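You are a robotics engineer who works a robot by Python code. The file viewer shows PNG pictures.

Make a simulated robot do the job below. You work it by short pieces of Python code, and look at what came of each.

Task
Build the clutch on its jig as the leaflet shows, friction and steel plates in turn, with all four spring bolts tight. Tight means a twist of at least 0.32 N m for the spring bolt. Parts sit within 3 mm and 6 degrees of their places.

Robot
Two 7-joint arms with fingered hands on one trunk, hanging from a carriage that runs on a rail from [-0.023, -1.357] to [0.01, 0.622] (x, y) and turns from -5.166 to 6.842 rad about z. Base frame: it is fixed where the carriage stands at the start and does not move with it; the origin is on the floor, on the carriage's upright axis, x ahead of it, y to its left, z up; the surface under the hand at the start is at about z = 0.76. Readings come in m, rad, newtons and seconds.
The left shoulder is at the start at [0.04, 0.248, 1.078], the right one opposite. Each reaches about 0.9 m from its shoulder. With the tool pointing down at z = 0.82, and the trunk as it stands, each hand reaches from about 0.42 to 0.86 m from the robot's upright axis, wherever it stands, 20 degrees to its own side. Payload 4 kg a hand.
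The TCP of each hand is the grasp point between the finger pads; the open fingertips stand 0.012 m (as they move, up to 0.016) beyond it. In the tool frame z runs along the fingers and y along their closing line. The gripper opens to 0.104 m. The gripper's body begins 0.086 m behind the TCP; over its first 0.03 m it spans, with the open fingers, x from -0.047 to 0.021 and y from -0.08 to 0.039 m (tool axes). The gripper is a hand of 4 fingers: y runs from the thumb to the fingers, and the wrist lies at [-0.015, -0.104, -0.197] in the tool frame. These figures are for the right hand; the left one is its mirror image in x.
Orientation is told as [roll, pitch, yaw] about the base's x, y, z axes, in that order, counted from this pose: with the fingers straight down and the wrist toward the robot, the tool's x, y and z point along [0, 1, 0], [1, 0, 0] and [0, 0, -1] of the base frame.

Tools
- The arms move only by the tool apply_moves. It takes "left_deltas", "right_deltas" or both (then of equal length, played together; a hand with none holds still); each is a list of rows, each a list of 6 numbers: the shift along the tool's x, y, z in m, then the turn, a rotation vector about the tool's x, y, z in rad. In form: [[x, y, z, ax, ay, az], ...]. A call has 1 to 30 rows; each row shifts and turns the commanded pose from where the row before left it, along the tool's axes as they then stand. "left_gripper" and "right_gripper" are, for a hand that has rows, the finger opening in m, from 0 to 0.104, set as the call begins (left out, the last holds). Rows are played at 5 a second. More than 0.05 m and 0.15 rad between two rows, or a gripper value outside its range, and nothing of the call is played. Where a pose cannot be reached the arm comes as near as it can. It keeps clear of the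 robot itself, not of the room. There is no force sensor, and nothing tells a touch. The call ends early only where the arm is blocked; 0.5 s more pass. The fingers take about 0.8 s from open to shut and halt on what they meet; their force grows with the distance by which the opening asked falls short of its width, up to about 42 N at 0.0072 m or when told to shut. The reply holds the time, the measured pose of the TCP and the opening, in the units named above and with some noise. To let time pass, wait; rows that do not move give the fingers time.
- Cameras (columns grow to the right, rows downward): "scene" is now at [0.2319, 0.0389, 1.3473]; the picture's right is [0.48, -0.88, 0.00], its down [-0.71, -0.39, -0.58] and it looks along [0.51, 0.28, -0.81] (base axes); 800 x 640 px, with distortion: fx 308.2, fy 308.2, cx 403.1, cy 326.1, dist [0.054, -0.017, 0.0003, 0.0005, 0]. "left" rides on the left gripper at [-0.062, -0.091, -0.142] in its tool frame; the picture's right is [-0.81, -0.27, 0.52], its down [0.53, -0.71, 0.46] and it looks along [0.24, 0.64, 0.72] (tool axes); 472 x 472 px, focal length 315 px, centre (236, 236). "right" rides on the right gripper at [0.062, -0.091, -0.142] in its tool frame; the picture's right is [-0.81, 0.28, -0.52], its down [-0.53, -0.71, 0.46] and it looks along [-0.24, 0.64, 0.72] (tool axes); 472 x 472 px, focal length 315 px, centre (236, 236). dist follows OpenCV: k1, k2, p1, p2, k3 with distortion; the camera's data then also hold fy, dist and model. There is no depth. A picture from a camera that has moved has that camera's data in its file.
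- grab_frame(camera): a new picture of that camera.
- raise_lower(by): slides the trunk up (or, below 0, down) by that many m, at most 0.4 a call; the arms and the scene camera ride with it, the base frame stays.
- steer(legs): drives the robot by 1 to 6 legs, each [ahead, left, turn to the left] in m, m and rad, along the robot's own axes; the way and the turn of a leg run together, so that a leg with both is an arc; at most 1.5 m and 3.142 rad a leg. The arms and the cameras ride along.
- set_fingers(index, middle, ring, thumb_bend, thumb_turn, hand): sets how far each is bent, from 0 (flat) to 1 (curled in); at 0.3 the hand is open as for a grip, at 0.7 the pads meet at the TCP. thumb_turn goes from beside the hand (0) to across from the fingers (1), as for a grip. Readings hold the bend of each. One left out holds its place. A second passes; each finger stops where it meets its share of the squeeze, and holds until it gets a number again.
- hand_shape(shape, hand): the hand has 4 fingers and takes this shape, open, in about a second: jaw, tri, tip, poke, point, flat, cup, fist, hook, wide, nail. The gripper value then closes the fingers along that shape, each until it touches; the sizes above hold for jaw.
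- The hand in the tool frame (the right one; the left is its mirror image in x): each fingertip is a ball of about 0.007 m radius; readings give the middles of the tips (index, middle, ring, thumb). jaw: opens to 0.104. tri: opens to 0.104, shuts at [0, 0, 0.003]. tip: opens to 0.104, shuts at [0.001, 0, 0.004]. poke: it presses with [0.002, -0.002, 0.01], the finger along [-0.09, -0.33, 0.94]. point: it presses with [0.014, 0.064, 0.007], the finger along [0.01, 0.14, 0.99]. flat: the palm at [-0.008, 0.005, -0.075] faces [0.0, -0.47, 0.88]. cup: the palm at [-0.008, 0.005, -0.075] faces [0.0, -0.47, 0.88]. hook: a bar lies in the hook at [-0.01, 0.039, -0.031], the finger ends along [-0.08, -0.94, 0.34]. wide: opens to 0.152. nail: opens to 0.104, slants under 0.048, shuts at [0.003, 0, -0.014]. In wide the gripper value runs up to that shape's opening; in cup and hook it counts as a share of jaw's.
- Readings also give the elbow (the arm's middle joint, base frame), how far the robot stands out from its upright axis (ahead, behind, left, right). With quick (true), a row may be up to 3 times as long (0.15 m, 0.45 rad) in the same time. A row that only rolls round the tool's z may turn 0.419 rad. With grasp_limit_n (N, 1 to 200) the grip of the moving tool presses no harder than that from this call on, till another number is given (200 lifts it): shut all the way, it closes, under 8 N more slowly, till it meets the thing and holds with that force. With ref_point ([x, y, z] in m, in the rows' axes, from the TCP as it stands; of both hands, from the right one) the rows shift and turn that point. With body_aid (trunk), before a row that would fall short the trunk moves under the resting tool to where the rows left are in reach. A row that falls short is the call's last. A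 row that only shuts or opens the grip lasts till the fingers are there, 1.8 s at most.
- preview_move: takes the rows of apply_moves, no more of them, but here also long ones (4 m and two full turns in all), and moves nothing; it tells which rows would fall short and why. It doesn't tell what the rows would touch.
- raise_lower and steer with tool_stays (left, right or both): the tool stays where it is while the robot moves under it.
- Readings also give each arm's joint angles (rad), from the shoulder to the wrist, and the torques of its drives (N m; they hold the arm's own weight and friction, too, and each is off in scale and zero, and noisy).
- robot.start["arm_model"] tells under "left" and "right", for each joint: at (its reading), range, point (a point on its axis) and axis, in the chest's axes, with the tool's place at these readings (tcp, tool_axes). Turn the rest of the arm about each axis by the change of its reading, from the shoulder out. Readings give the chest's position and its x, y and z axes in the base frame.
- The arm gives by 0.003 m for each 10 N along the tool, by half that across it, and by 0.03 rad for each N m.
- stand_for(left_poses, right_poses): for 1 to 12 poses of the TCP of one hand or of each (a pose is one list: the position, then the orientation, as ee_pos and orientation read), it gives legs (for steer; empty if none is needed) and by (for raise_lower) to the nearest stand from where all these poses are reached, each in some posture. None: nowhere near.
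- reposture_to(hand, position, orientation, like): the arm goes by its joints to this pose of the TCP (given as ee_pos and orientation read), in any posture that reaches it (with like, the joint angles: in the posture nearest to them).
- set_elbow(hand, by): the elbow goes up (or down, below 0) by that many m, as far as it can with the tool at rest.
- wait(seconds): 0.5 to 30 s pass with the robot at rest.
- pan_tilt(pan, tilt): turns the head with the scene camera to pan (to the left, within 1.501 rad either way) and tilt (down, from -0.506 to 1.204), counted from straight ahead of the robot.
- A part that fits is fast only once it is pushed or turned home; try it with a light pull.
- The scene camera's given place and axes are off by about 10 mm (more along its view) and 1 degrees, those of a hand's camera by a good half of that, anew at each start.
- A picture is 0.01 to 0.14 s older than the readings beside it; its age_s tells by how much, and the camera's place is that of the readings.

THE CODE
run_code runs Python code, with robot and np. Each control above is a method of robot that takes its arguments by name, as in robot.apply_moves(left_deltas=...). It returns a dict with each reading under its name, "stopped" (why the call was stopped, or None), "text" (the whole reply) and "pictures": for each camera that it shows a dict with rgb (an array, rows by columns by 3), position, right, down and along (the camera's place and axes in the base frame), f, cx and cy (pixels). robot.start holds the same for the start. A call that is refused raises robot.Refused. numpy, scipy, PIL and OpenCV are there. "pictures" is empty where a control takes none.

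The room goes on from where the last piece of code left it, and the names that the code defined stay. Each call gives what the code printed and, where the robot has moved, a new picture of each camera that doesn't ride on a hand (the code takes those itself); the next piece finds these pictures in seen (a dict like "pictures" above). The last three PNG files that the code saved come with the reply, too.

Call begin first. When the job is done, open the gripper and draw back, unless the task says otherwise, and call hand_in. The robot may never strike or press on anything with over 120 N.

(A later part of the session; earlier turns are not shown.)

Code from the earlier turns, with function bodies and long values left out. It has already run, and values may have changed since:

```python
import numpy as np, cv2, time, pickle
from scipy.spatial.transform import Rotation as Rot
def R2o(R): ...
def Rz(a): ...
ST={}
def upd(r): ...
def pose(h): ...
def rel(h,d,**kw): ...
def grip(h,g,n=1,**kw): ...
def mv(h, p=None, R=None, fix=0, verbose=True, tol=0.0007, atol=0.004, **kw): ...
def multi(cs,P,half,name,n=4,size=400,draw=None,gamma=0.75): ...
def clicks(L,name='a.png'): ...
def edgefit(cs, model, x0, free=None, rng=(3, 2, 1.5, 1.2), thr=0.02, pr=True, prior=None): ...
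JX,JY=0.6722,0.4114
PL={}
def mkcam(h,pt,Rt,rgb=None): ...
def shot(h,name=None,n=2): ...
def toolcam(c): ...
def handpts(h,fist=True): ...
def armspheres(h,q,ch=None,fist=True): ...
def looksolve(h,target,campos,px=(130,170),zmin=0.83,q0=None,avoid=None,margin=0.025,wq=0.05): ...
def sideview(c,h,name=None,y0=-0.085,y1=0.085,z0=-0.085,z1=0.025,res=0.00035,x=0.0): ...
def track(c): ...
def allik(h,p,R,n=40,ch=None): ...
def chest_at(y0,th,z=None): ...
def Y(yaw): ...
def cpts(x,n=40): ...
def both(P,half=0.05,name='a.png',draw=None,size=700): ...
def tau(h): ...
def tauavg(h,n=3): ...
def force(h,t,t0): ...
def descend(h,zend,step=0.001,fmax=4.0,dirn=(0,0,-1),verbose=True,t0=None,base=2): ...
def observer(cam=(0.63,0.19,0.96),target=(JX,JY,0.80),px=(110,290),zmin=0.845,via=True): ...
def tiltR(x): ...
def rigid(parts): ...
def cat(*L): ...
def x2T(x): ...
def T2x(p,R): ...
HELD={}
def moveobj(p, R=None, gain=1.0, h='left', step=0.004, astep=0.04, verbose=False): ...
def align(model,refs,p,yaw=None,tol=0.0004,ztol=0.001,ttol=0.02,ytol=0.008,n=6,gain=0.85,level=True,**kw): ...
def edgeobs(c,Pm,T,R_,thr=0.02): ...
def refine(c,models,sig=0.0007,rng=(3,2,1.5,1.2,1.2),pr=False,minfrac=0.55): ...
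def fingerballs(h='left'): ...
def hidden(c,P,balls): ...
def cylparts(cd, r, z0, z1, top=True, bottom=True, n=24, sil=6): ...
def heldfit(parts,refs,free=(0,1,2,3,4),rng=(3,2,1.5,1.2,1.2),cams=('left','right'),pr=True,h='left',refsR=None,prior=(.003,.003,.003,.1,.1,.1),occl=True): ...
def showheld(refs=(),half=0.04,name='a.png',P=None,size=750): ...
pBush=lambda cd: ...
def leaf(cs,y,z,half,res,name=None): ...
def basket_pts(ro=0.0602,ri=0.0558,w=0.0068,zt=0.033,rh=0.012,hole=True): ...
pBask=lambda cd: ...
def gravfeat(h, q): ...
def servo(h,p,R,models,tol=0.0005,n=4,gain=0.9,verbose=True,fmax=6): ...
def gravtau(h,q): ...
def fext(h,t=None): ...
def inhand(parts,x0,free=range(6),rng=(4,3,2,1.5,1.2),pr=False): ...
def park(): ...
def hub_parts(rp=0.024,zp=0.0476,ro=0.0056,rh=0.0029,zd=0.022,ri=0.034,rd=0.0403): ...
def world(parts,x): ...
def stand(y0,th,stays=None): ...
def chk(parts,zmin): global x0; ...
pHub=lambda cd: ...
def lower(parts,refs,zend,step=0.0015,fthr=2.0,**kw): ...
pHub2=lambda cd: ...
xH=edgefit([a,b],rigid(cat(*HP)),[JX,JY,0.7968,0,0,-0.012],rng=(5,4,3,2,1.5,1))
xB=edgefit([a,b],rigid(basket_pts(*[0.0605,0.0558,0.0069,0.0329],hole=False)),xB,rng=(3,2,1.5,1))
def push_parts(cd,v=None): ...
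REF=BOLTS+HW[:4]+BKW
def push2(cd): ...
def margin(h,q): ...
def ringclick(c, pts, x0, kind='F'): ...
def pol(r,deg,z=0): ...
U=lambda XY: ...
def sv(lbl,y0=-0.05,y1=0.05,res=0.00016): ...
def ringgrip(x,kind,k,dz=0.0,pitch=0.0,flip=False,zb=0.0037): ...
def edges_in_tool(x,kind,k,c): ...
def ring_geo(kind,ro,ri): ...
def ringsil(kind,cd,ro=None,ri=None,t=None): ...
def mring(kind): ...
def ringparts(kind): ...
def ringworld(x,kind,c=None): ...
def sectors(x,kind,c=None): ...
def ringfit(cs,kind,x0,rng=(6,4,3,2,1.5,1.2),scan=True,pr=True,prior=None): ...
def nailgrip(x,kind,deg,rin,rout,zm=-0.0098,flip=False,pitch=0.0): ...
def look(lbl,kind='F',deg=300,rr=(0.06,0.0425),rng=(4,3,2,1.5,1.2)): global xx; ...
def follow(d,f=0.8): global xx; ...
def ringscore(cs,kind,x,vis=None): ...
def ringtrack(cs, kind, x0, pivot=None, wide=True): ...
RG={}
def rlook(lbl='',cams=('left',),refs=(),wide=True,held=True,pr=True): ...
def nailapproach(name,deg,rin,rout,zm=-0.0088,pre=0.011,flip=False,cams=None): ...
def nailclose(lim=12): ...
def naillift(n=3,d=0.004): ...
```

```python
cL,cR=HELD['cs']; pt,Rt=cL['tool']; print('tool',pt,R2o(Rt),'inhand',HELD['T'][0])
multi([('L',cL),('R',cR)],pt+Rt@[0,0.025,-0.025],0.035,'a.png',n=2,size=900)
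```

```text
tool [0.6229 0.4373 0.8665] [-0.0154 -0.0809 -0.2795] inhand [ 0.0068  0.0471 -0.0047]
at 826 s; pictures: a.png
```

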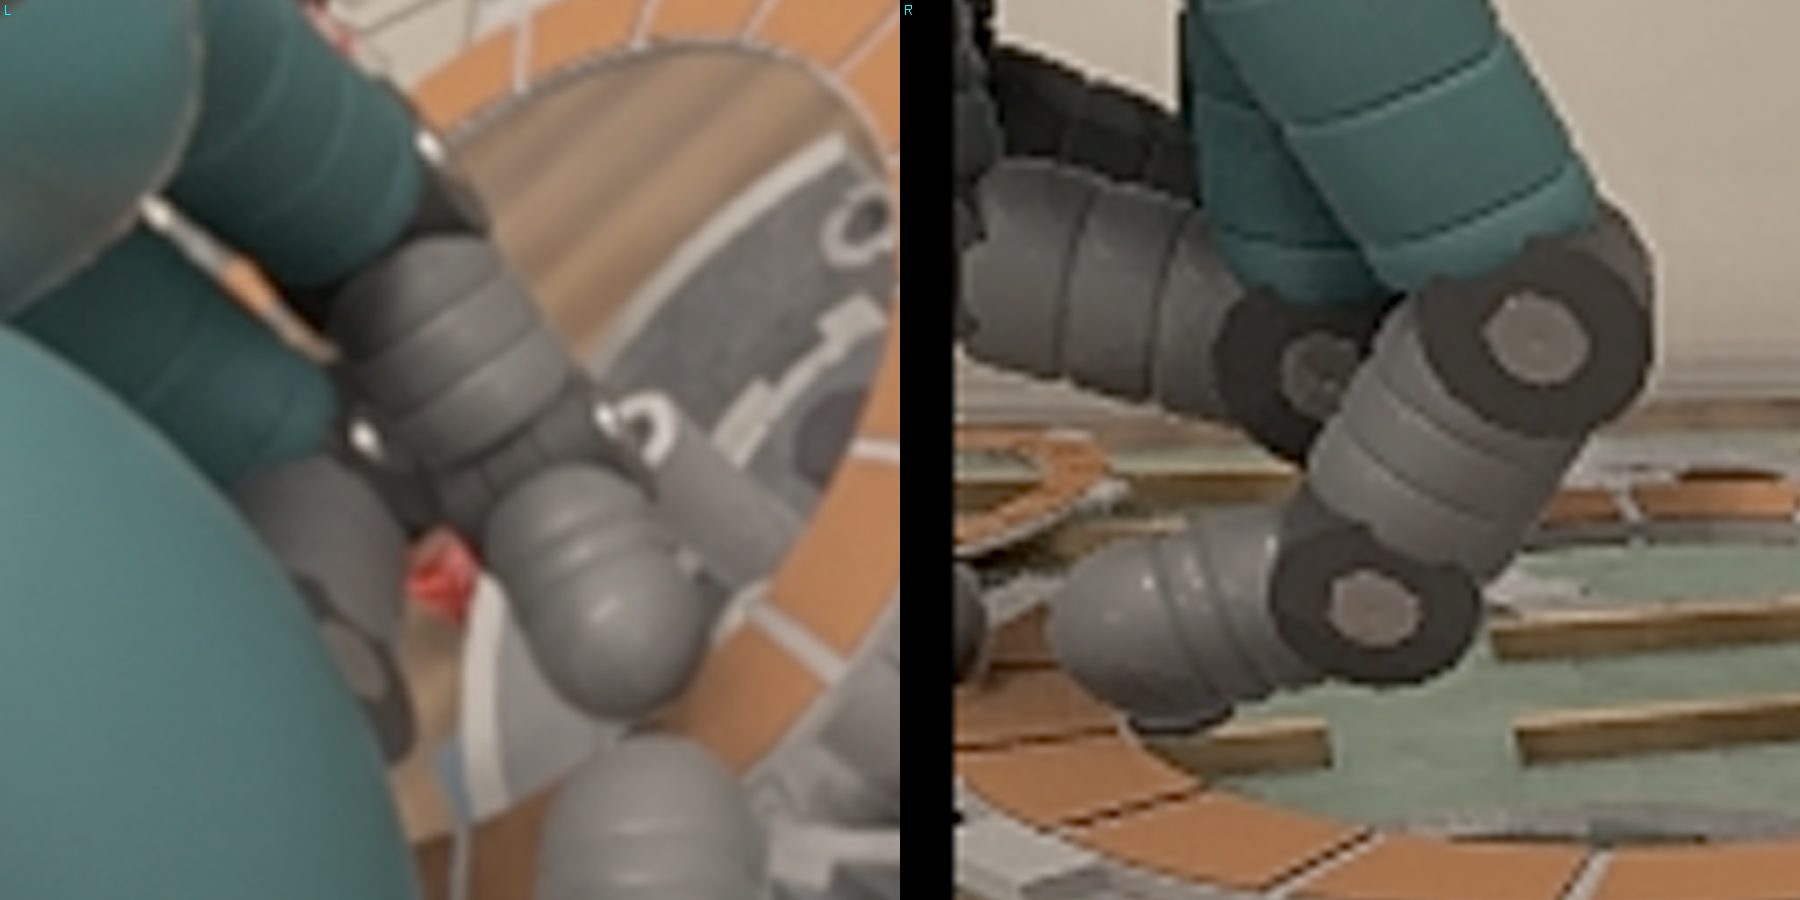

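```python
for nm,a,b in (('DIP',(612,415),(1374,607)),('PIP',(437,155),(1535,340)),('midPIP',(368,437),(1327,377)),('ball',(603,622),(1130,625))):
    P=clicks([a,b]); print(nm,np.round(Rt.T@(P-pt)*1000,1),'rel. ring centre',np.round((P-HELD['x'][:3])*1000,1))
```

```text
[0.6449 0.4209 0.8844] res 0.6
DIP [ -9.9  27.1 -15.6] rel. ring centre [-24.6 -10.2   9.5]
[0.6581 0.4164 0.905 ] res 0.4
PIP [-10.9  42.6 -35. ] rel. ring centre [-11.4 -14.7  30.1]
[0.6447 0.4343 0.8991] res 1.1
midPIP [  2.7  24.4 -30.7] rel. ring centre [-24.8   3.3  24.1]
[0.6292 0.4308 0.882 ] res 2.1
ball [ -4.7   9.1 -14.7] rel. ring centre [-40.3  -0.2   7. ]
at 826 s; pictures: none, as the robot has not moved
```

```python
lib18='''
def ralign(p,yaw,tilt=(0,0),tol=0.0005,ztol=0.001,ytol=0.008,ttol=0.025,n=5,gain=0.7,fmax=3.0,first=True,cams=('left','right')):
    p=np.array(p,float)
    for i in range(n+1):
        x=rlook('al',cams=cams,refs=REF) if (i or first) else HELD['x']
        F=fext('left')
        if F[2]>fmax or np.linalg.norm(F[:2])>fmax*1.3: print('contact',F); return False
        if abs(RG['E'][:,2]+8).max()>4 or ST['left_finger_gap']<0.002: raise RuntimeError('plate lost')
        e=p-x[:3]; ye=yaw-x[5]; te=np.array(tilt)-x[3:5]
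        if np.linalg.norm(e[:2])<tol and abs(e[2])<ztol and abs(ye)<ytol and np.linalg.norm(te)<ttol: return True
        if i==n: return False
        y=x.copy()
        if abs(ye)>ytol*0.7: y[5]=yaw
        if np.linalg.norm(te)>ttol*0.8: y[3:5]=tilt
        q=p.copy()
        if abs(e[2])<ztol*0.7: q[2]=x[2]
        moveobj(q,tiltR(y),gain if np.linalg.norm(e)<0.002 else 1.0,step=0.005)
'''
open('lib18.py','w').write(lib18);exec(lib18)
BX,BY,BYAW=0.6728,0.4117,1.566
print(ralign([BX,BY,0.856],BYAW,tilt=(0,0.05),tol=0.0015,ztol=0.003,ytol=0.02,n=2))
print(ralign([BX,BY,0.838],BYAW,tilt=(0,0.05),tol=0.0008,ztol=0.002,ytol=0.012,n=3,first=False))
showheld(REF,half=0.075,P=[JX,JY,0.83],size=950)
```

```text
al gap 0.0048 tips [ -3.   10.1 -12.9  -2.7 -11.3 -14.4] edges [-9.4 -4.9 -8.8 -5.6  7.1 -7.6] x [ 0.67    0.4316  0.8747 -0.0184  0.0224  1.5975] sc 12.5 F [-0.   0.3 -0.2]
al gap 0.0048 tips [ -3.   10.1 -12.9  -2.7 -11.3 -14.4] edges [-9.9 -4.5 -7.7 -6.   7.5 -6.7] x [0.6754 0.4108 0.8547 0.0159 0.0304 1.5764] sc 14.2 F [-0.3  0.2  0.1]
al gap 0.0048 tips [ -3.   10.1 -12.9  -2.7 -11.3 -14.4] edges [-9.9 -4.4 -7.8 -6.   7.5 -6.7] x [0.6726 0.4127 0.8559 0.0044 0.054  1.5715] sc 14.3 F [ 0.8 -0.1 -0.6]
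True
al gap 0.0048 tips [ -3.   10.1 -12.9  -2.7 -11.3 -14.4] edges [-10.   -4.6  -7.8  -6.1   7.3  -6.8] x [0.6717 0.4109 0.8389 0.0003 0.0523 1.5698] sc 16.2 F [ 0.5 -0.2 -0.8]
al gap 0.0048 tips [ -3.   10.1 -12.9  -2.7 -11.3 -14.4] edges [-10.   -4.7  -7.8  -6.1   7.3  -6.8] x [ 0.6738  0.4115  0.8399 -0.      0.052   1.5708] sc 16.8 F [ 0.3  0.1 -0.7]
al gap 0.0048 tips [ -3.   10.1 -12.9  -2.7 -11.3 -14.4] edges [-10.   -4.6  -7.9  -6.1   7.3  -6.9] x [0.6726 0.411  0.8369 0.001  0.0509 1.5695] sc 16.0 F [-0.4  0.   0.2]
True
at 831 s; pictures: scene, a.png
```

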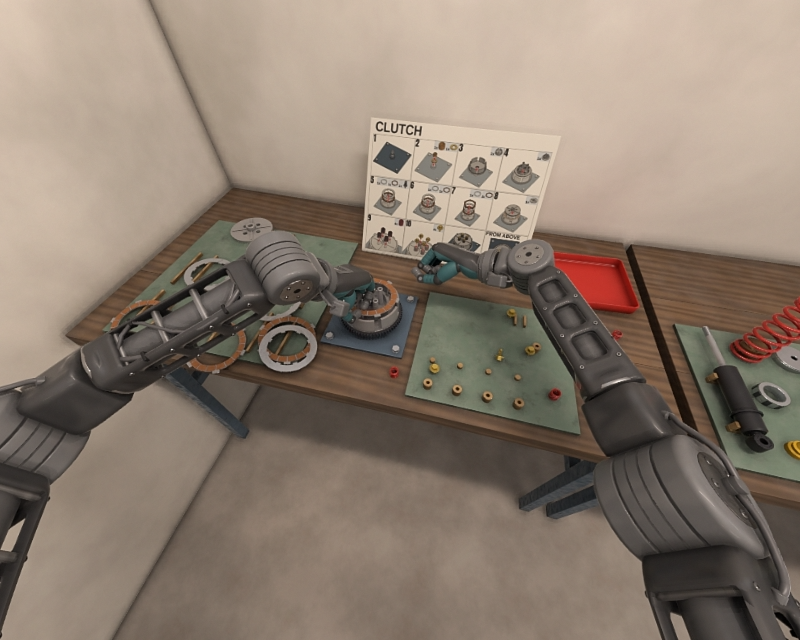

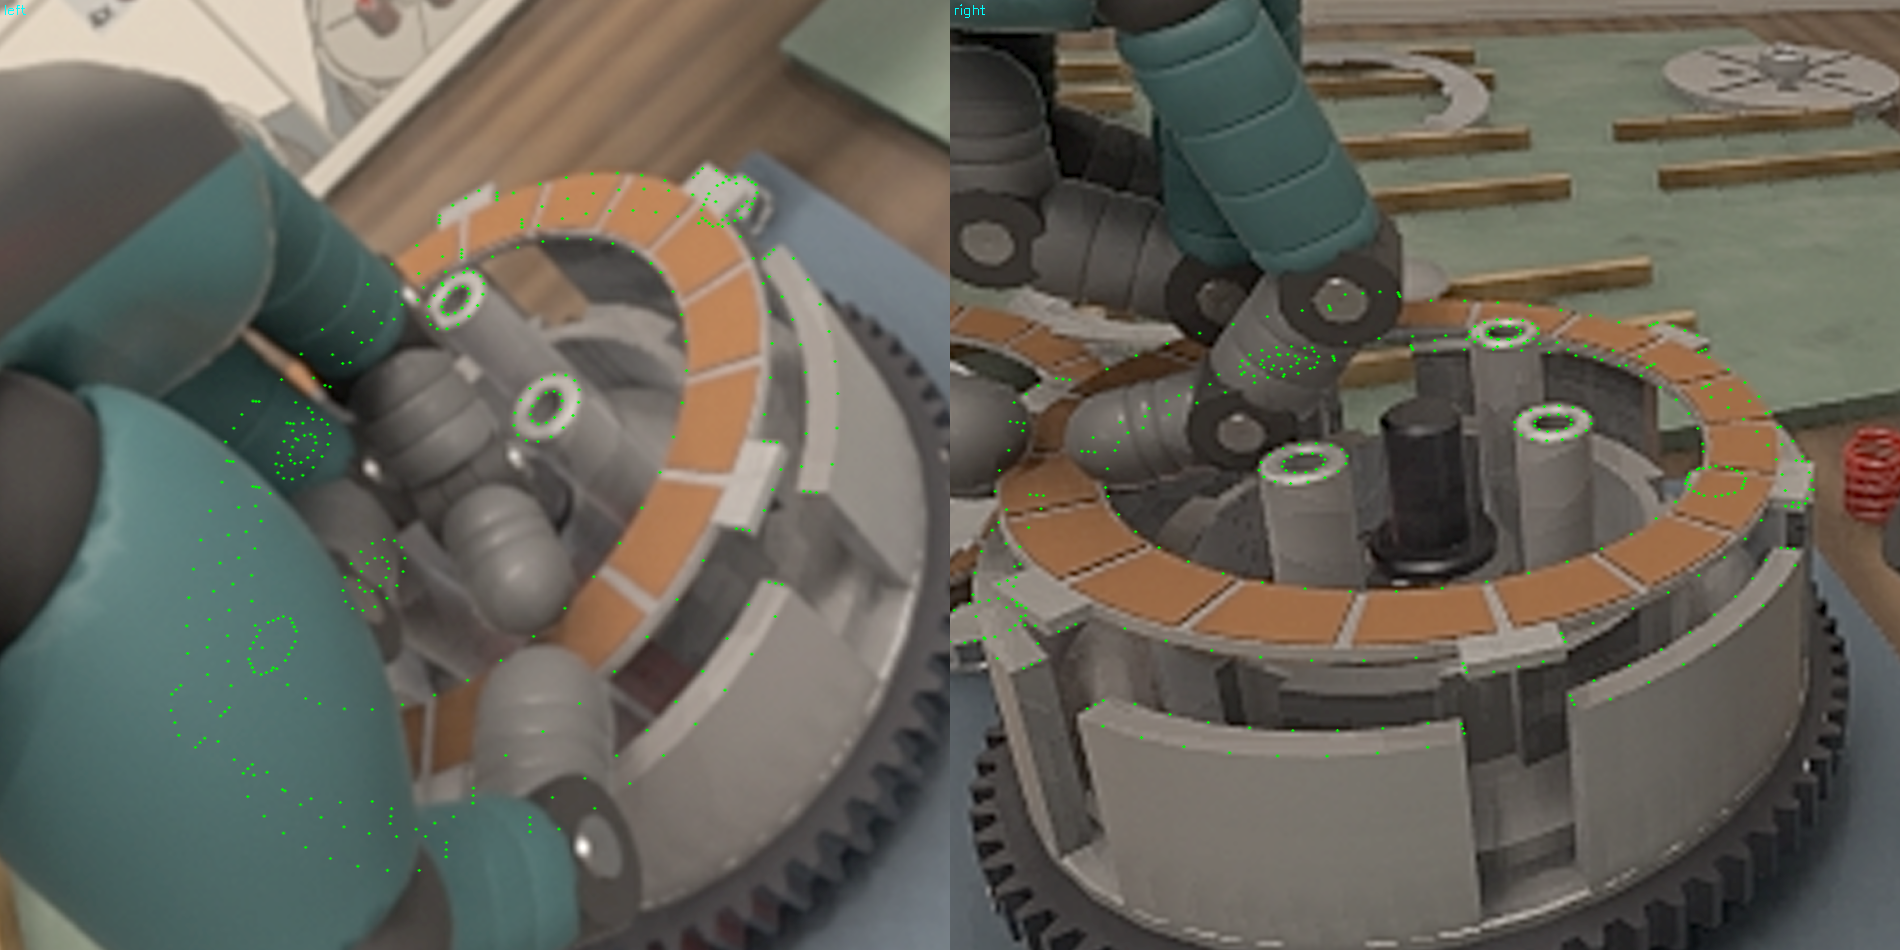

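```python
lib19='''
def rdown(xy,yaw,zend,step=0.0015,fthr=2.0,gain=0.6,ytol=0.007,n=20):
    F0=fext('left'); T0=HELD['T'][1].copy()
    for i in range(n):
        x=HELD['x']; e=np.array(xy)-x[:2]; big=np.linalg.norm(e)>0.0009 or abs(yaw-x[5])>0.015
        if x[2]<zend+0.0006 and np.linalg.norm(e)<0.0006 and abs(yaw-x[5])<0.011: return 'down'
        dz=0 if big else min(step,max(0,x[2]-zend))
        y=x.copy()
        if abs(yaw-x[5])>ytol: y[5]=yaw
        moveobj([*(x[:2]+e*(gain if np.linalg.norm(e)<0.002 else 0.9)),x[2]-dz],tiltR(y),1.0)
        x=rlook('dn',cams=('left','right'),refs=REF); F=fext('left')
        if F[2]-F0[2]>fthr or np.linalg.norm((F-F0)[:2])>fthr*1.2: return 'force'
        d=Rot.from_matrix(HELD['T'][1]@T0.T).as_rotvec()
        if np.hypot(d[0],d[1])>0.035: return 'tilt'
    return 'n'
'''
open('lib19.py','w').write(lib19);exec(lib19)
print(rdown([BX,BY],BYAW,0.8285))
showheld(REF,half=0.075,P=[JX,JY,0.83],size=950)
```

```text
dn gap 0.0048 tips [ -3.   10.1 -12.9  -2.7 -11.3 -14.4] edges [-10.   -4.7  -7.9  -6.1   7.2  -6.9] x [ 0.6725  0.412   0.8357 -0.0001  0.0517  1.5687] sc 16.2 F [-0.3  0.1 -0.1]
dn gap 0.0048 tips [ -3.   10.1 -12.9  -2.7 -11.3 -14.4] edges [-10.   -4.8  -8.1  -6.2   7.2  -7. ] x [0.6724 0.4121 0.8343 0.0008 0.052  1.5692] sc 16.6 F [-0.8  0.5  0.9]
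dn gap 0.0048 tips [ -3.   10.1 -12.9  -2.7 -11.3 -14.4] edges [-10.   -4.7  -7.9  -6.2   7.3  -6.9] x [ 0.6725  0.4118  0.8321 -0.      0.0509  1.5687] sc 15.8 F [-0.8  0.1  0.4]
dn gap 0.0048 tips [ -3.   10.1 -12.9  -2.7 -11.3 -14.4] edges [-9.9 -4.6 -7.6 -6.   7.3 -6.6] x [ 0.6726  0.412   0.8307 -0.0022  0.0499  1.5696] sc 15.4 F [-0.4 -0.  -0. ]
dn gap 0.0048 tips [ -3.   10.1 -12.9  -2.7 -11.3 -14.4] edges [-10.1  -4.7  -7.8  -6.2   7.2  -6.8] x [0.6715 0.4116 0.8292 0.0018 0.0487 1.571 ] sc 15.1 F [ 0.1 -0.2 -0.1]
dn gap 0.0048 tips [ -3.   10.1 -12.9  -2.7 -11.3 -14.4] edges [-10.   -4.7  -7.9  -6.1   7.2  -6.9] x [0.6725 0.4119 0.8289 0.0015 0.0506 1.5698] sc 15.1 F [ 0.3 -0.1 -0.5]
down
at 834 s; pictures: scene, a.png
```

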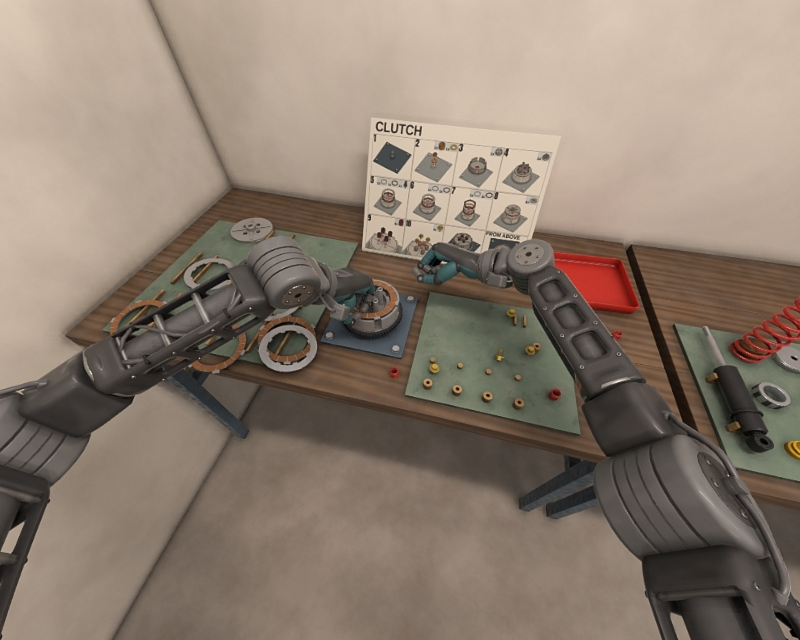

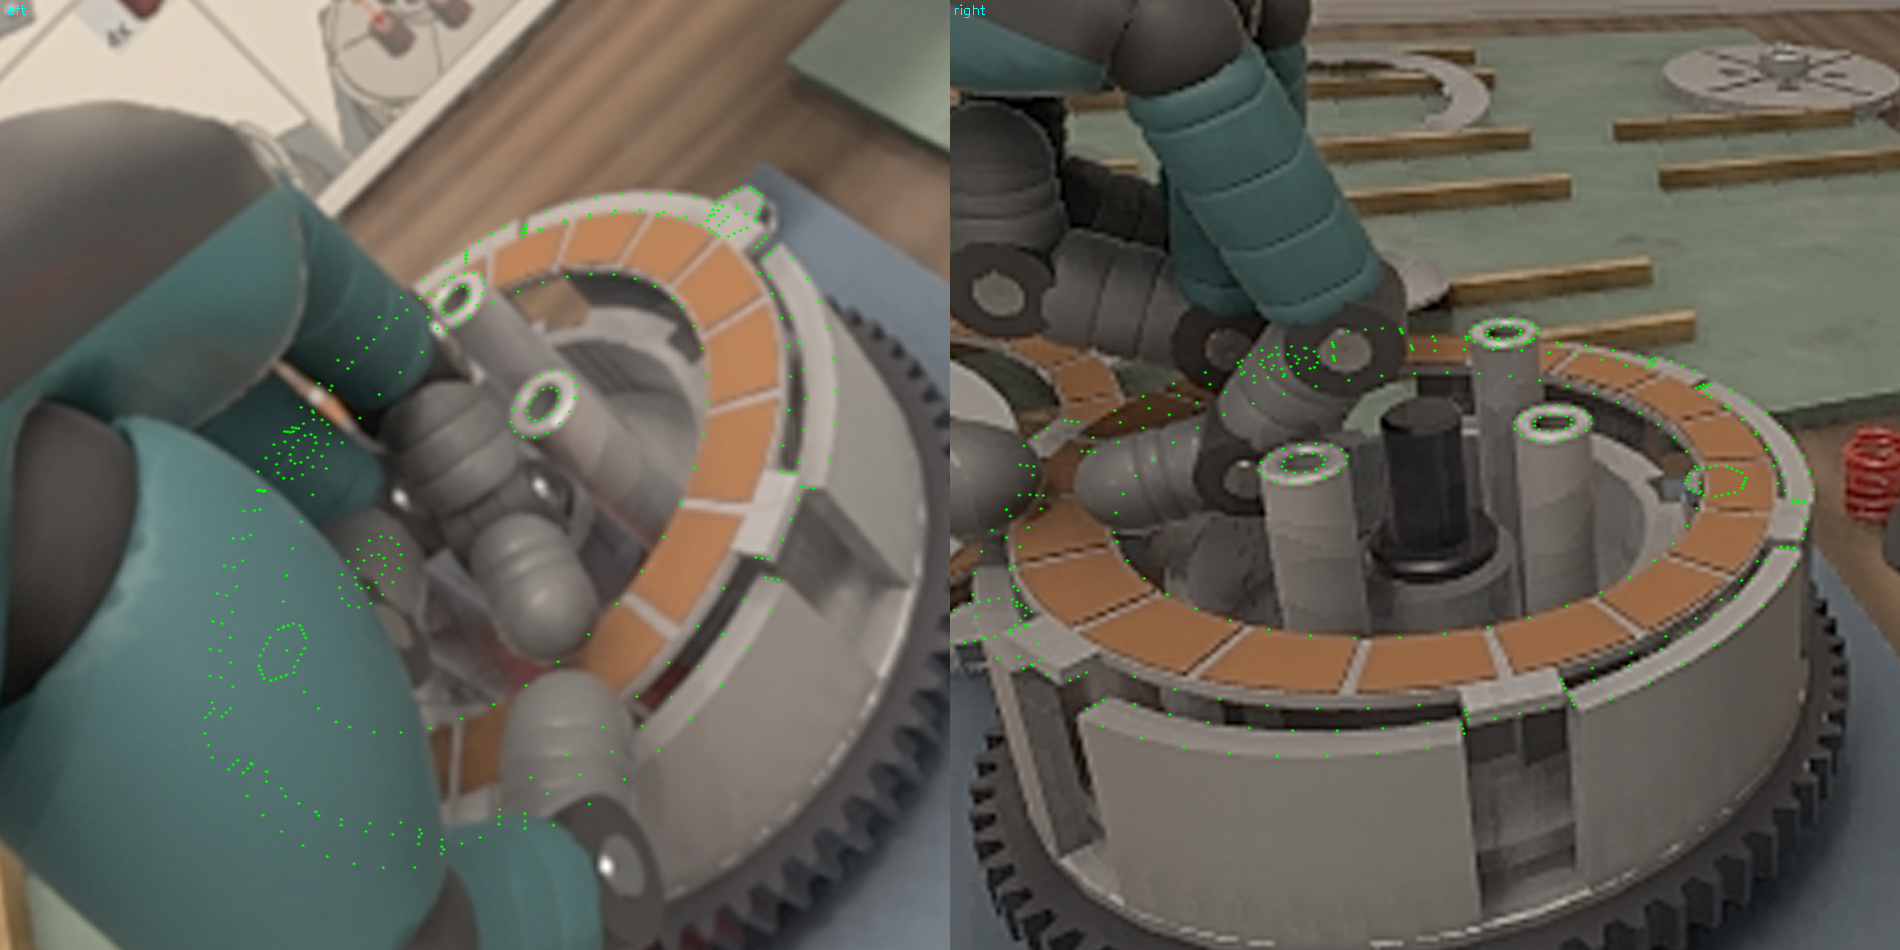

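```python
print(rdown([BX,BY],BYAW,0.8268,step=0.001,n=5))
grip('left',0.018,n=2,verbose=False); print(fext('left'),ST['left_finger_gap'])
a,b=both([JX,JY,0.82],half=0.075,size=950)
```

```text
dn gap 0.0048 tips [ -3.   10.1 -12.9  -2.7 -11.3 -14.4] edges [-10.   -4.6  -7.8  -6.2   7.3  -6.8] x [0.6726 0.4117 0.8283 0.0009 0.0489 1.5696] sc 15.0 F [ 0.1 -0.3  0.3]
dn gap 0.0046 tips [ -3.   10.1 -12.9  -2.7 -11.3 -14.4] edges [-10.1  -4.7  -8.   -6.3   7.3  -7. ] x [ 0.6734  0.4114  0.8281 -0.0059  0.0492  1.5613] sc 15.6 F [-1.1  0.1  2.8]
force
[-0.6376 -0.0934  4.1082] 0.0195
at 837 s; pictures: scene, a.png
```

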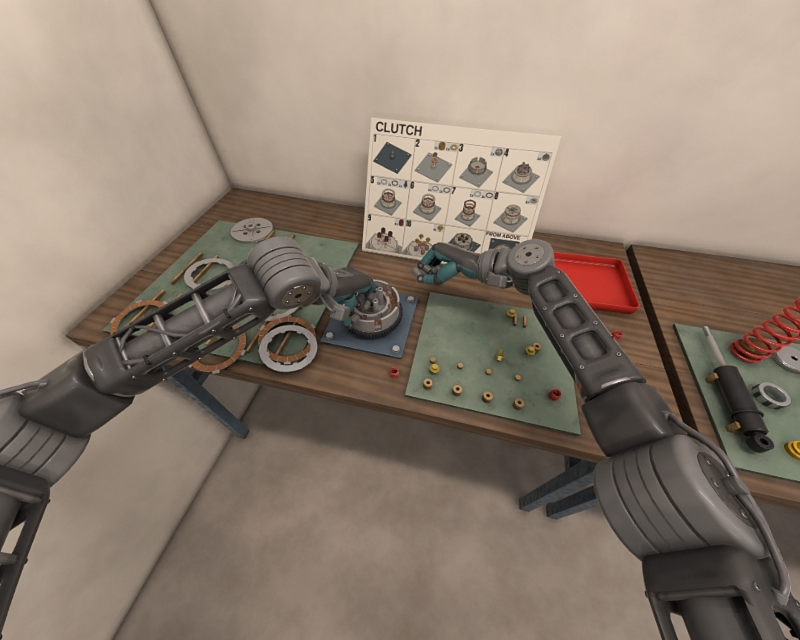

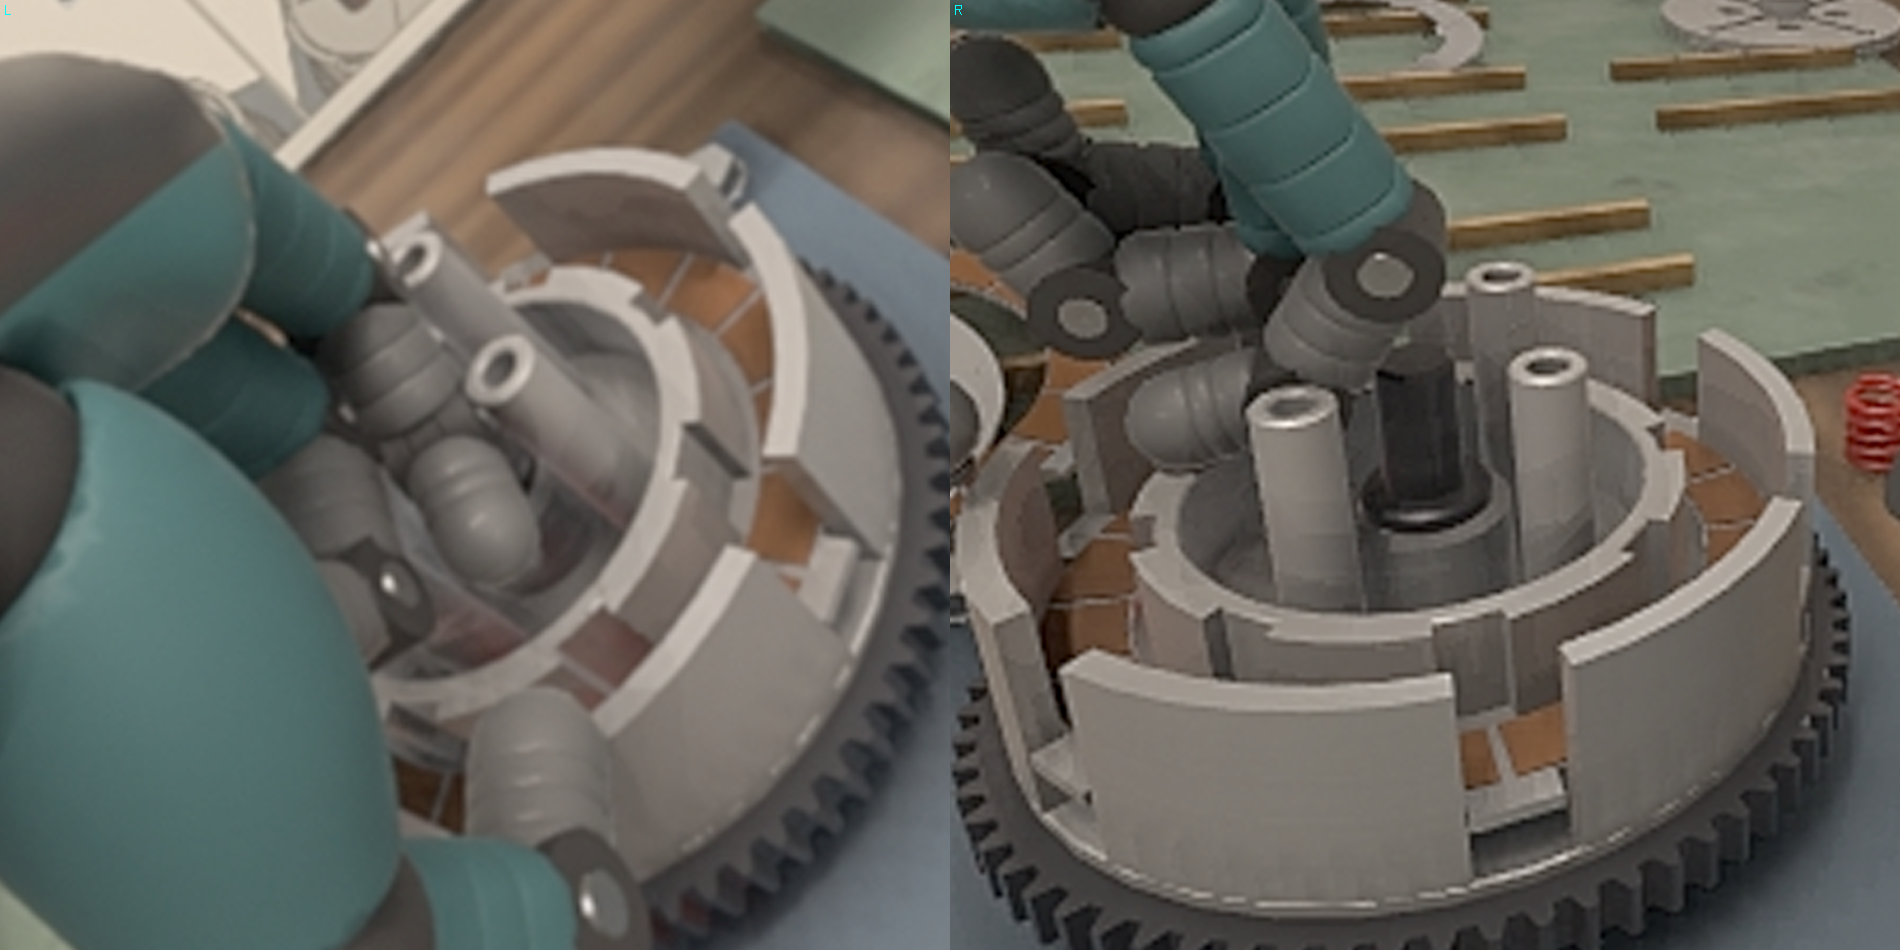

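```python
rel('left',[0,0,0.006],step=0.003,verbose=False); print(fext('left'))
rel('left',[0,0,0.04],step=0.012,verbose=False)
a,b=[refine(shot(k),REF) for k in('left','right')]
x=edgefit([a,b],mring('F'),[BX,BY,0.8035,0,0,BYAW],free=range(6),rng=(2,1.5,1.2)); SEAT={'F1':x}
multi([('L',a),('R',b)],[JX,JY,0.81],0.075,'b.png',n=2,size=900,draw=[ringworld(x,'F',b)[0]])
mv('left',[0.63,0.55,0.90],Y(0),verbose=False); mv('left',[0.63,0.83,0.87],Y(0.2),verbose=False); a1=shot('left')
mv('left',[0.66,0.86,0.85],Y(-0.5),verbose=False); a2=shot('left')
PL['S3']=ringfit([a1,a2],'S',PL['S3'])
x=nailapproach('S3',180,0.0383,0.0548,cams=[a1,a2])
showheld(half=0.07,size=900)
```

```text
[ 0.9201 -0.4252 -0.5914]
fit [ 0.6727  0.4112  0.8039  0.0029 -0.0012  1.5499] n 165 med 0.49
fit [ 0.7127  0.824   0.7758  0.1262 -0.0141 -0.0276] n 306 med 0.53
fit [ 0.7142  0.8248  0.7751  0.1171 -0.0006 -0.0264] n 593 med 0.52
[0.6683 0.8293 0.7659] [ 0.1171  0.0025 -0.0263]
  servo err mm [-1.   1.2  8.7] mrad [-2. -3.  2.] F [-0.6  0.2  0.7]
  servo err mm [0.8 0.8 3.8] mrad [-1. -2.  2.] F [-0.3  0.   0. ]
  servo err mm [ 1.2 -0.3  1.4] mrad [-1. -3.  2.] F [-0.5 -0.1  0.3]
  servo err mm [-0.5 -0.8  0.2] mrad [-1. -4.  2.] F [-0.2 -0.1  0. ]
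  servo err mm [ 0.   0.5 -0.4] mrad [-1. -4.  2.] F [ 0.1  0.1 -0.3]
open gap 0.0279 tips [ -1.8  20.3 -14.5  -1.2 -21.3 -14.5] edges [-2.2 -9.2 -9.8 -2.4  7.3 -9.7] x [ 0.7136  0.8256  0.7741  0.0982  0.0065 -0.0312] sc 9.8 F [ 0.1  0.1 -0.3]
at 851 s; pictures: scene, b.png, a.png
```

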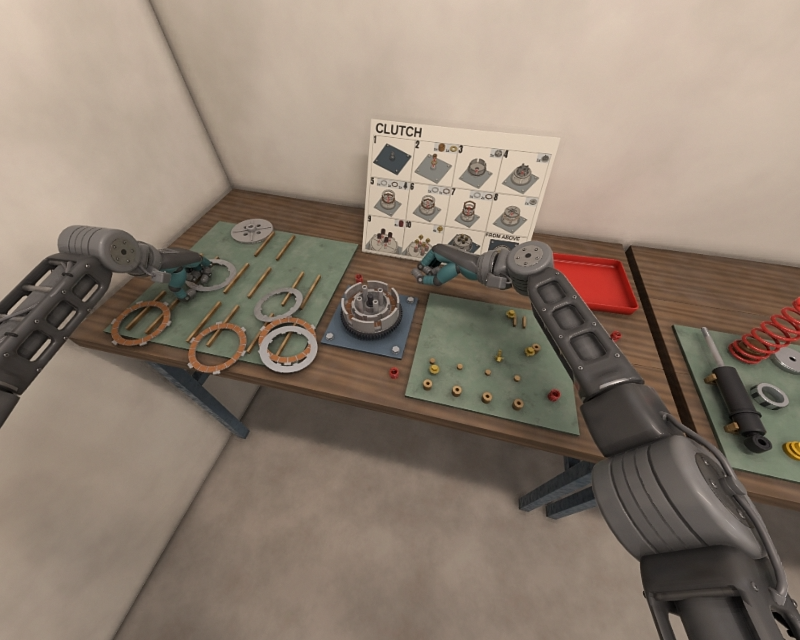

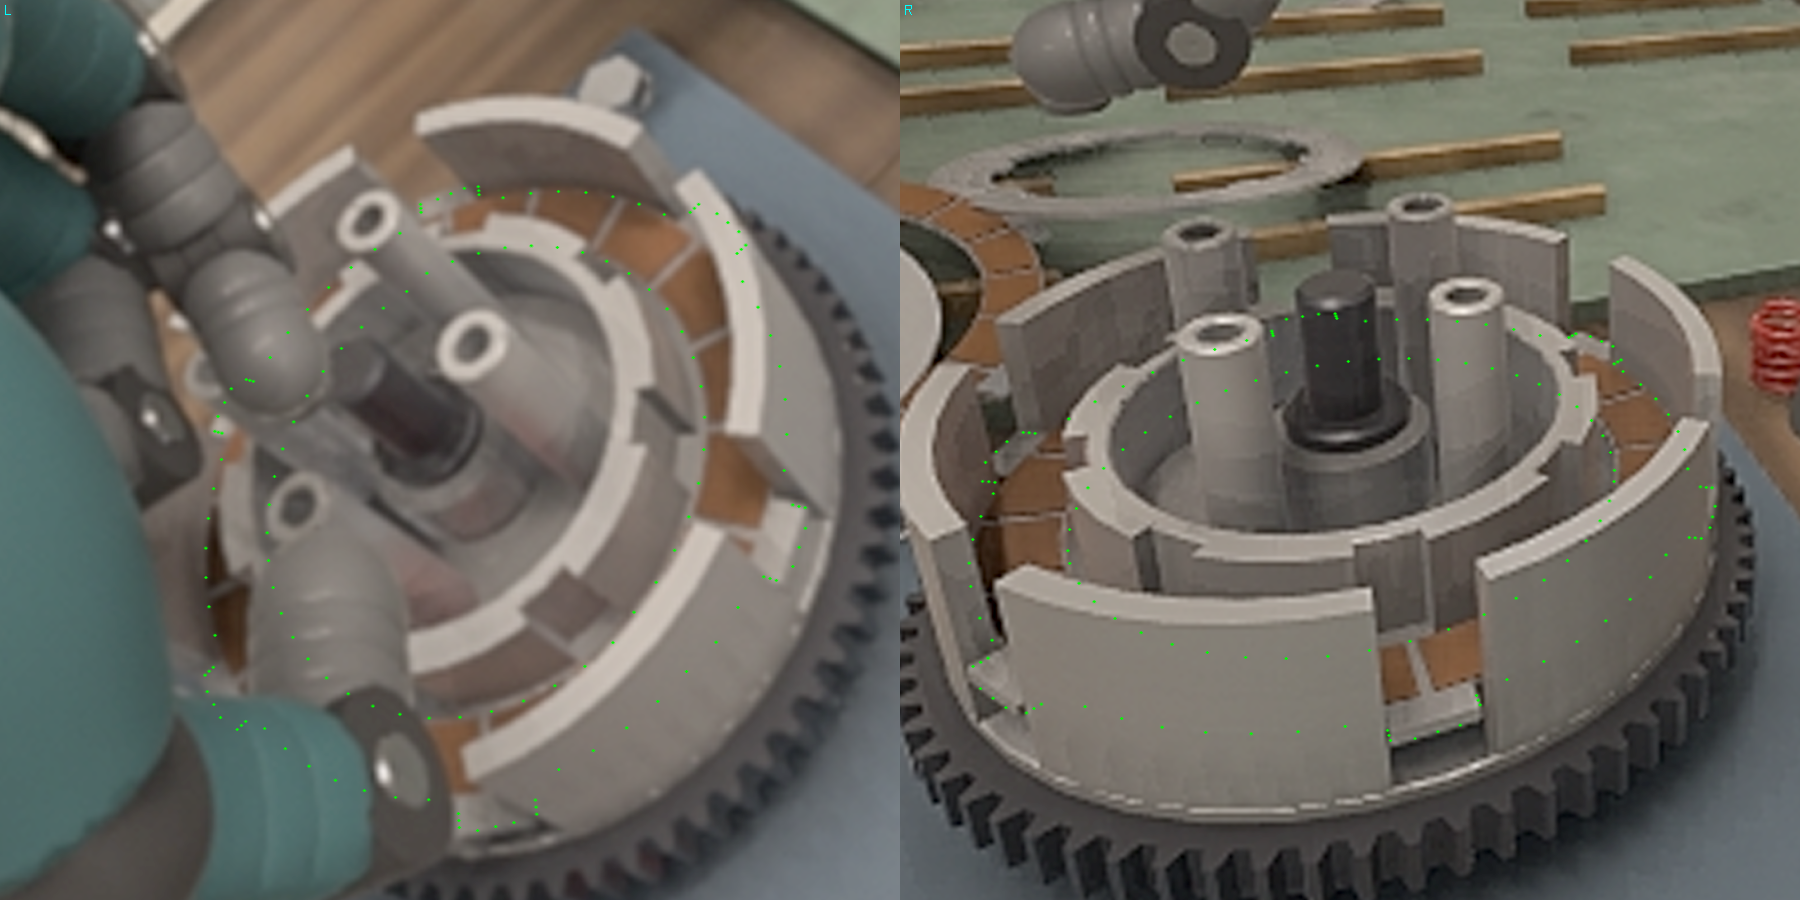

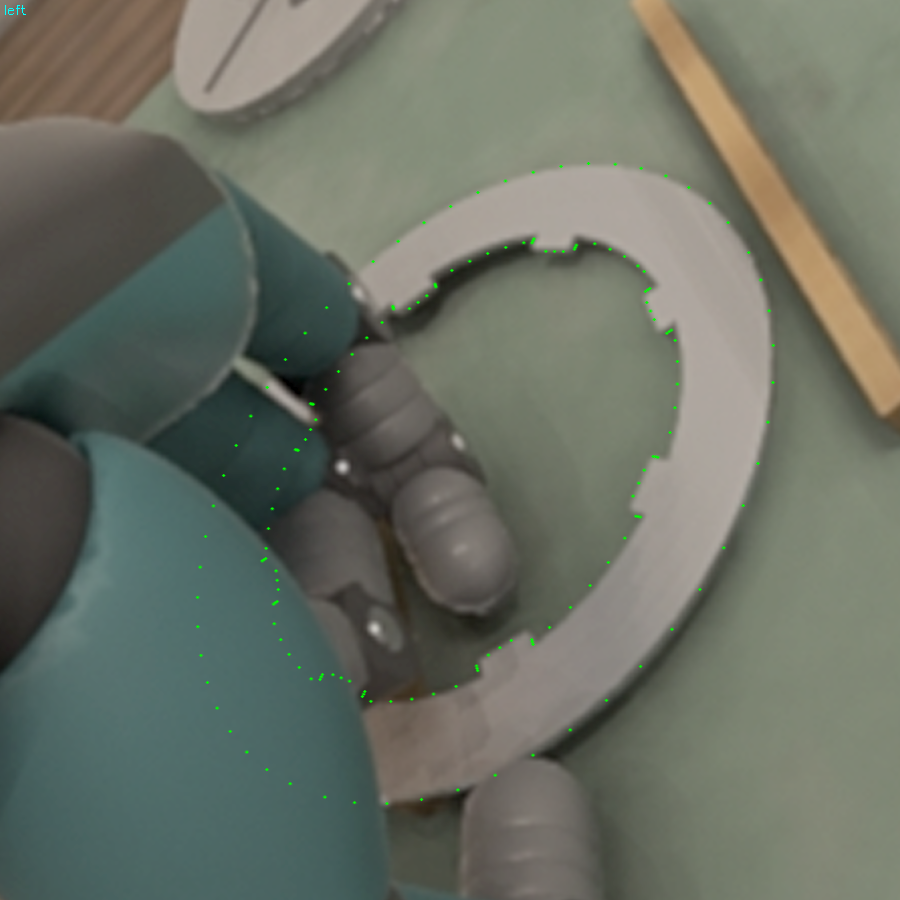

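```python
rel('left',[0,0,0.0008],verbose=False); rlook('open',wide=False)
x=nailclose(12)
for l in (25,200):
    grip('left',0.0,n=2,verbose=False,grasp_limit_n=l); rlook('lim %d'%l)
if ST['left_finger_gap']>0.004: naillift(4)
showheld(half=0.07,size=900)
```

```text
open gap 0.0279 tips [ -1.8  20.3 -14.5  -1.2 -21.3 -14.5] edges [-2.6 -9.4 -7.7 -2.8  7.1 -7.6] x [ 0.7135  0.8257  0.774   0.0948  0.0006 -0.0317] sc 10.0 F [ 0.6 -0.1 -0.2]
0.0190 gap 0.0184 tips [ -3.1  17.  -12.6  -2.6 -16.4 -14.8] edges [-2.8 -9.7 -6.9 -2.9  6.8 -6.8] x [ 0.714   0.8248  0.7745  0.0858  0.003  -0.0337] sc 9.4 F [-0.1  0.1  0.1]
0.0140 gap 0.0147 tips [ -3.   13.8 -13.8  -2.7 -14.8 -16.5] edges [-2.7 -9.7 -6.9 -2.8  6.8 -6.8] x [ 0.714   0.8249  0.7745  0.0825  0.0025 -0.0348] sc 9.3 F [-0.1  0.   0.4]
0.0100 gap 0.011 tips [ -3.1  11.7 -14.4  -2.7 -14.1 -16.2] edges [-3.  -9.4 -6.9 -3.   7.1 -6.9] x [ 0.7142  0.8248  0.7746  0.0995 -0.0018 -0.0288] sc 9.7 F [-0.3 -0.1  0.3]
0.0060 gap 0.0104 tips [ -3.1  11.7 -14.4  -2.5 -13.  -15.4] edges [-2.9 -9.1 -6.4 -3.   7.4 -6.4] x [ 0.7146  0.8247  0.7747  0.0989 -0.0027 -0.0333] sc 10.1 F [ 0.7 -0.  -0.1]
shut gap 0.01 tips [ -4.4  11.8 -12.7  -2.5 -13.  -15.4] edges [-3.3 -9.3 -6.5 -3.9  7.2 -6.5] x [ 0.7144  0.823   0.7746  0.0887 -0.0007 -0.0622] sc 10.2 F [0.3 0.3 0.8]
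lim 25 gap 0.0092 tips [ -4.4  11.8 -12.7  -2.5 -13.  -15.4] edges [-3.4 -9.7 -6.8 -3.7  6.8 -6.7] x [ 0.714   0.8244  0.7746  0.1056  0.0011 -0.0367] sc 9.9 F [ 0.3 -0.   1.6]
lim 200 gap 0.0065 tips [ -3.2  11.8 -12.8  -3.3 -12.  -13.7] edges [-2.8 -9.2 -4.9 -3.2  7.3 -6.1] x [ 0.7142  0.8239  0.7769  0.1311 -0.0746 -0.0508] sc 10.1 F [-0.7 -0.6  3. ]
up gap 0.0056 tips [ -3.2  11.8 -12.8  -3.6 -11.9 -13. ] edges [-3.5 -9.  -4.5 -3.3  7.4 -6.2] x [ 0.7137  0.8247  0.7817  0.1206 -0.1076 -0.0214] sc 9.7 F [-0.2  0.2 -0.6]
up gap 0.0054 tips [ -3.2  11.8 -12.8  -3.5 -12.4 -14.1] edges [-4.8 -8.9 -4.7 -3.4  7.4 -6.4] x [ 0.7132  0.8276  0.7862  0.1182 -0.1057  0.0505] sc 8.6 F [ 0.8  0.  -1.1]
up gap 0.005 tips [ -3.2  11.8 -12.8  -3.5 -12.4 -14.1] edges [-4.9 -9.  -4.8 -3.5  7.3 -6.5] x [ 0.7133  0.8271  0.79    0.1186 -0.1063  0.0539] sc 8.5 F [-0.2  0.  -0.3]
up gap 0.0046 tips [ -2.6  14.2 -11.1  -2.8  -9.6 -14.9] edges [-3.6 -8.5 -4.5 -4.7  7.8 -6.7] x [ 0.714   0.8208  0.794   0.1507 -0.1443 -0.0969] sc 4.5 F [ 0.6  0.  -0.3]
at 860 s; pictures: scene, a.png
```

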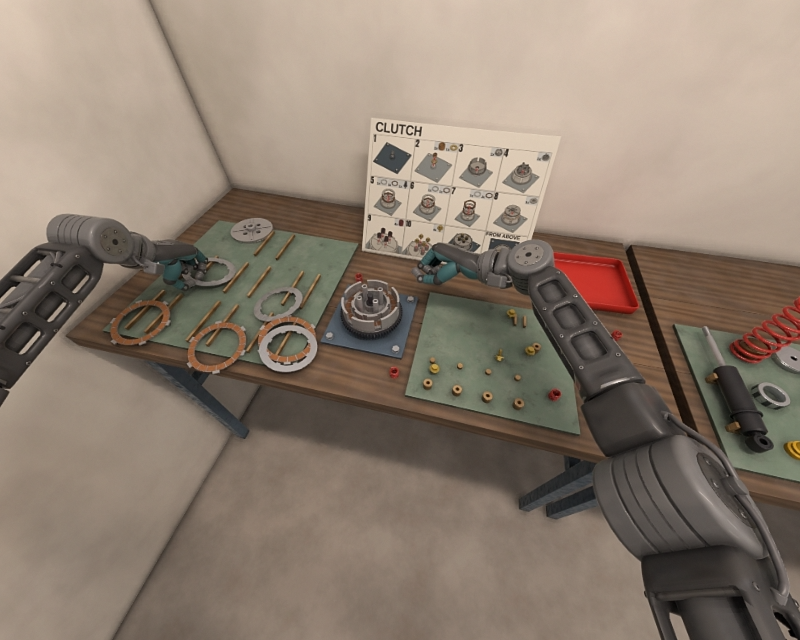

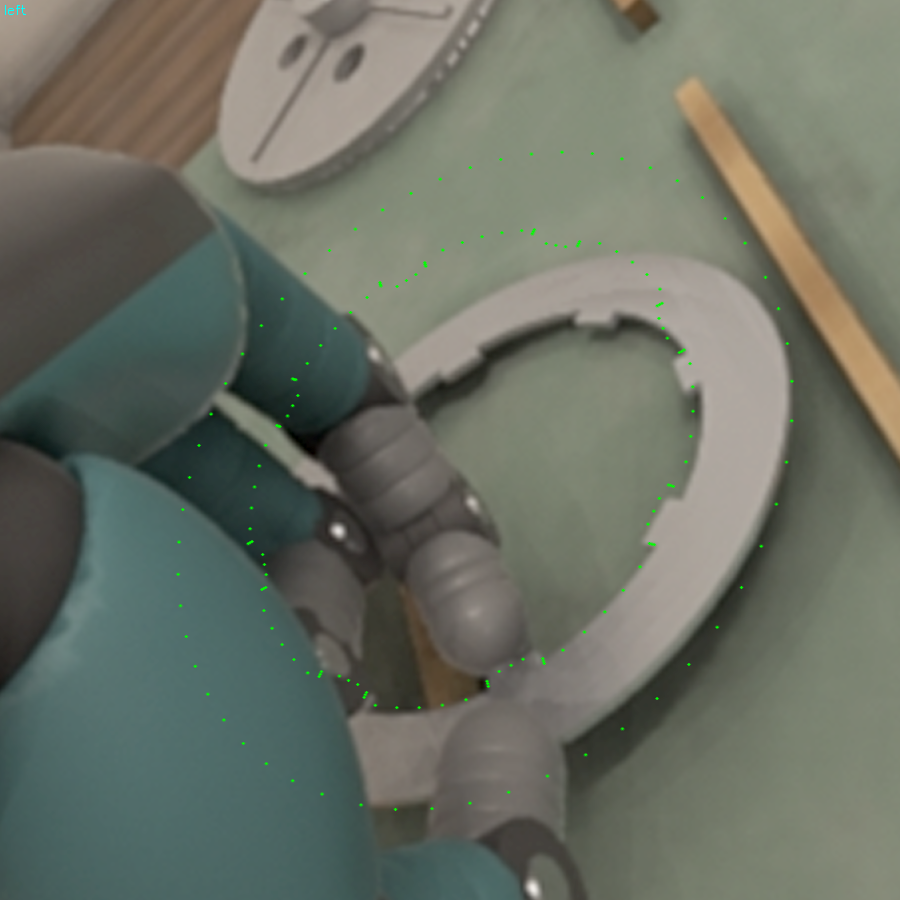

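```python
c=shot('left')
rel('left',[0,0,-0.014],step=0.003); print(fext('left'))
grip('left',0.028,n=2,verbose=False,grasp_limit_n=5); print(fext('left'))
rel('left',[0,0,0.02],step=0.006,verbose=False); a1=shot('left')
mv('left',[0.66,0.86,0.85],Y(-0.5),verbose=False); a2=shot('left')
PL['S3']=ringfit([a1,a2],'S',PL['S3'],rng=(8,6,4,3,2,1.5))
multi([('held',c),('1',a1),('2',a2)],PL['S3'][:3],0.08,'a.png',n=3,size=650,draw=[ringworld(PL['S3'],'S')[0]])
```

```text
left p [0.6674 0.8289 0.768 ] o [ 0.114  0.003 -0.025] gap 0.0048 err mm [-0.9 -0.9 -0.3] mrad [-2.  5. -1.] t 860.9
[-0.3592  0.3391  1.3845]
[ 0.1051  0.0736 -0.1061]
fit [ 0.715   0.8225  0.7741  0.1018  0.0058 -0.06  ] n 307 med 0.28
at 865 s; pictures: scene, a.png
```

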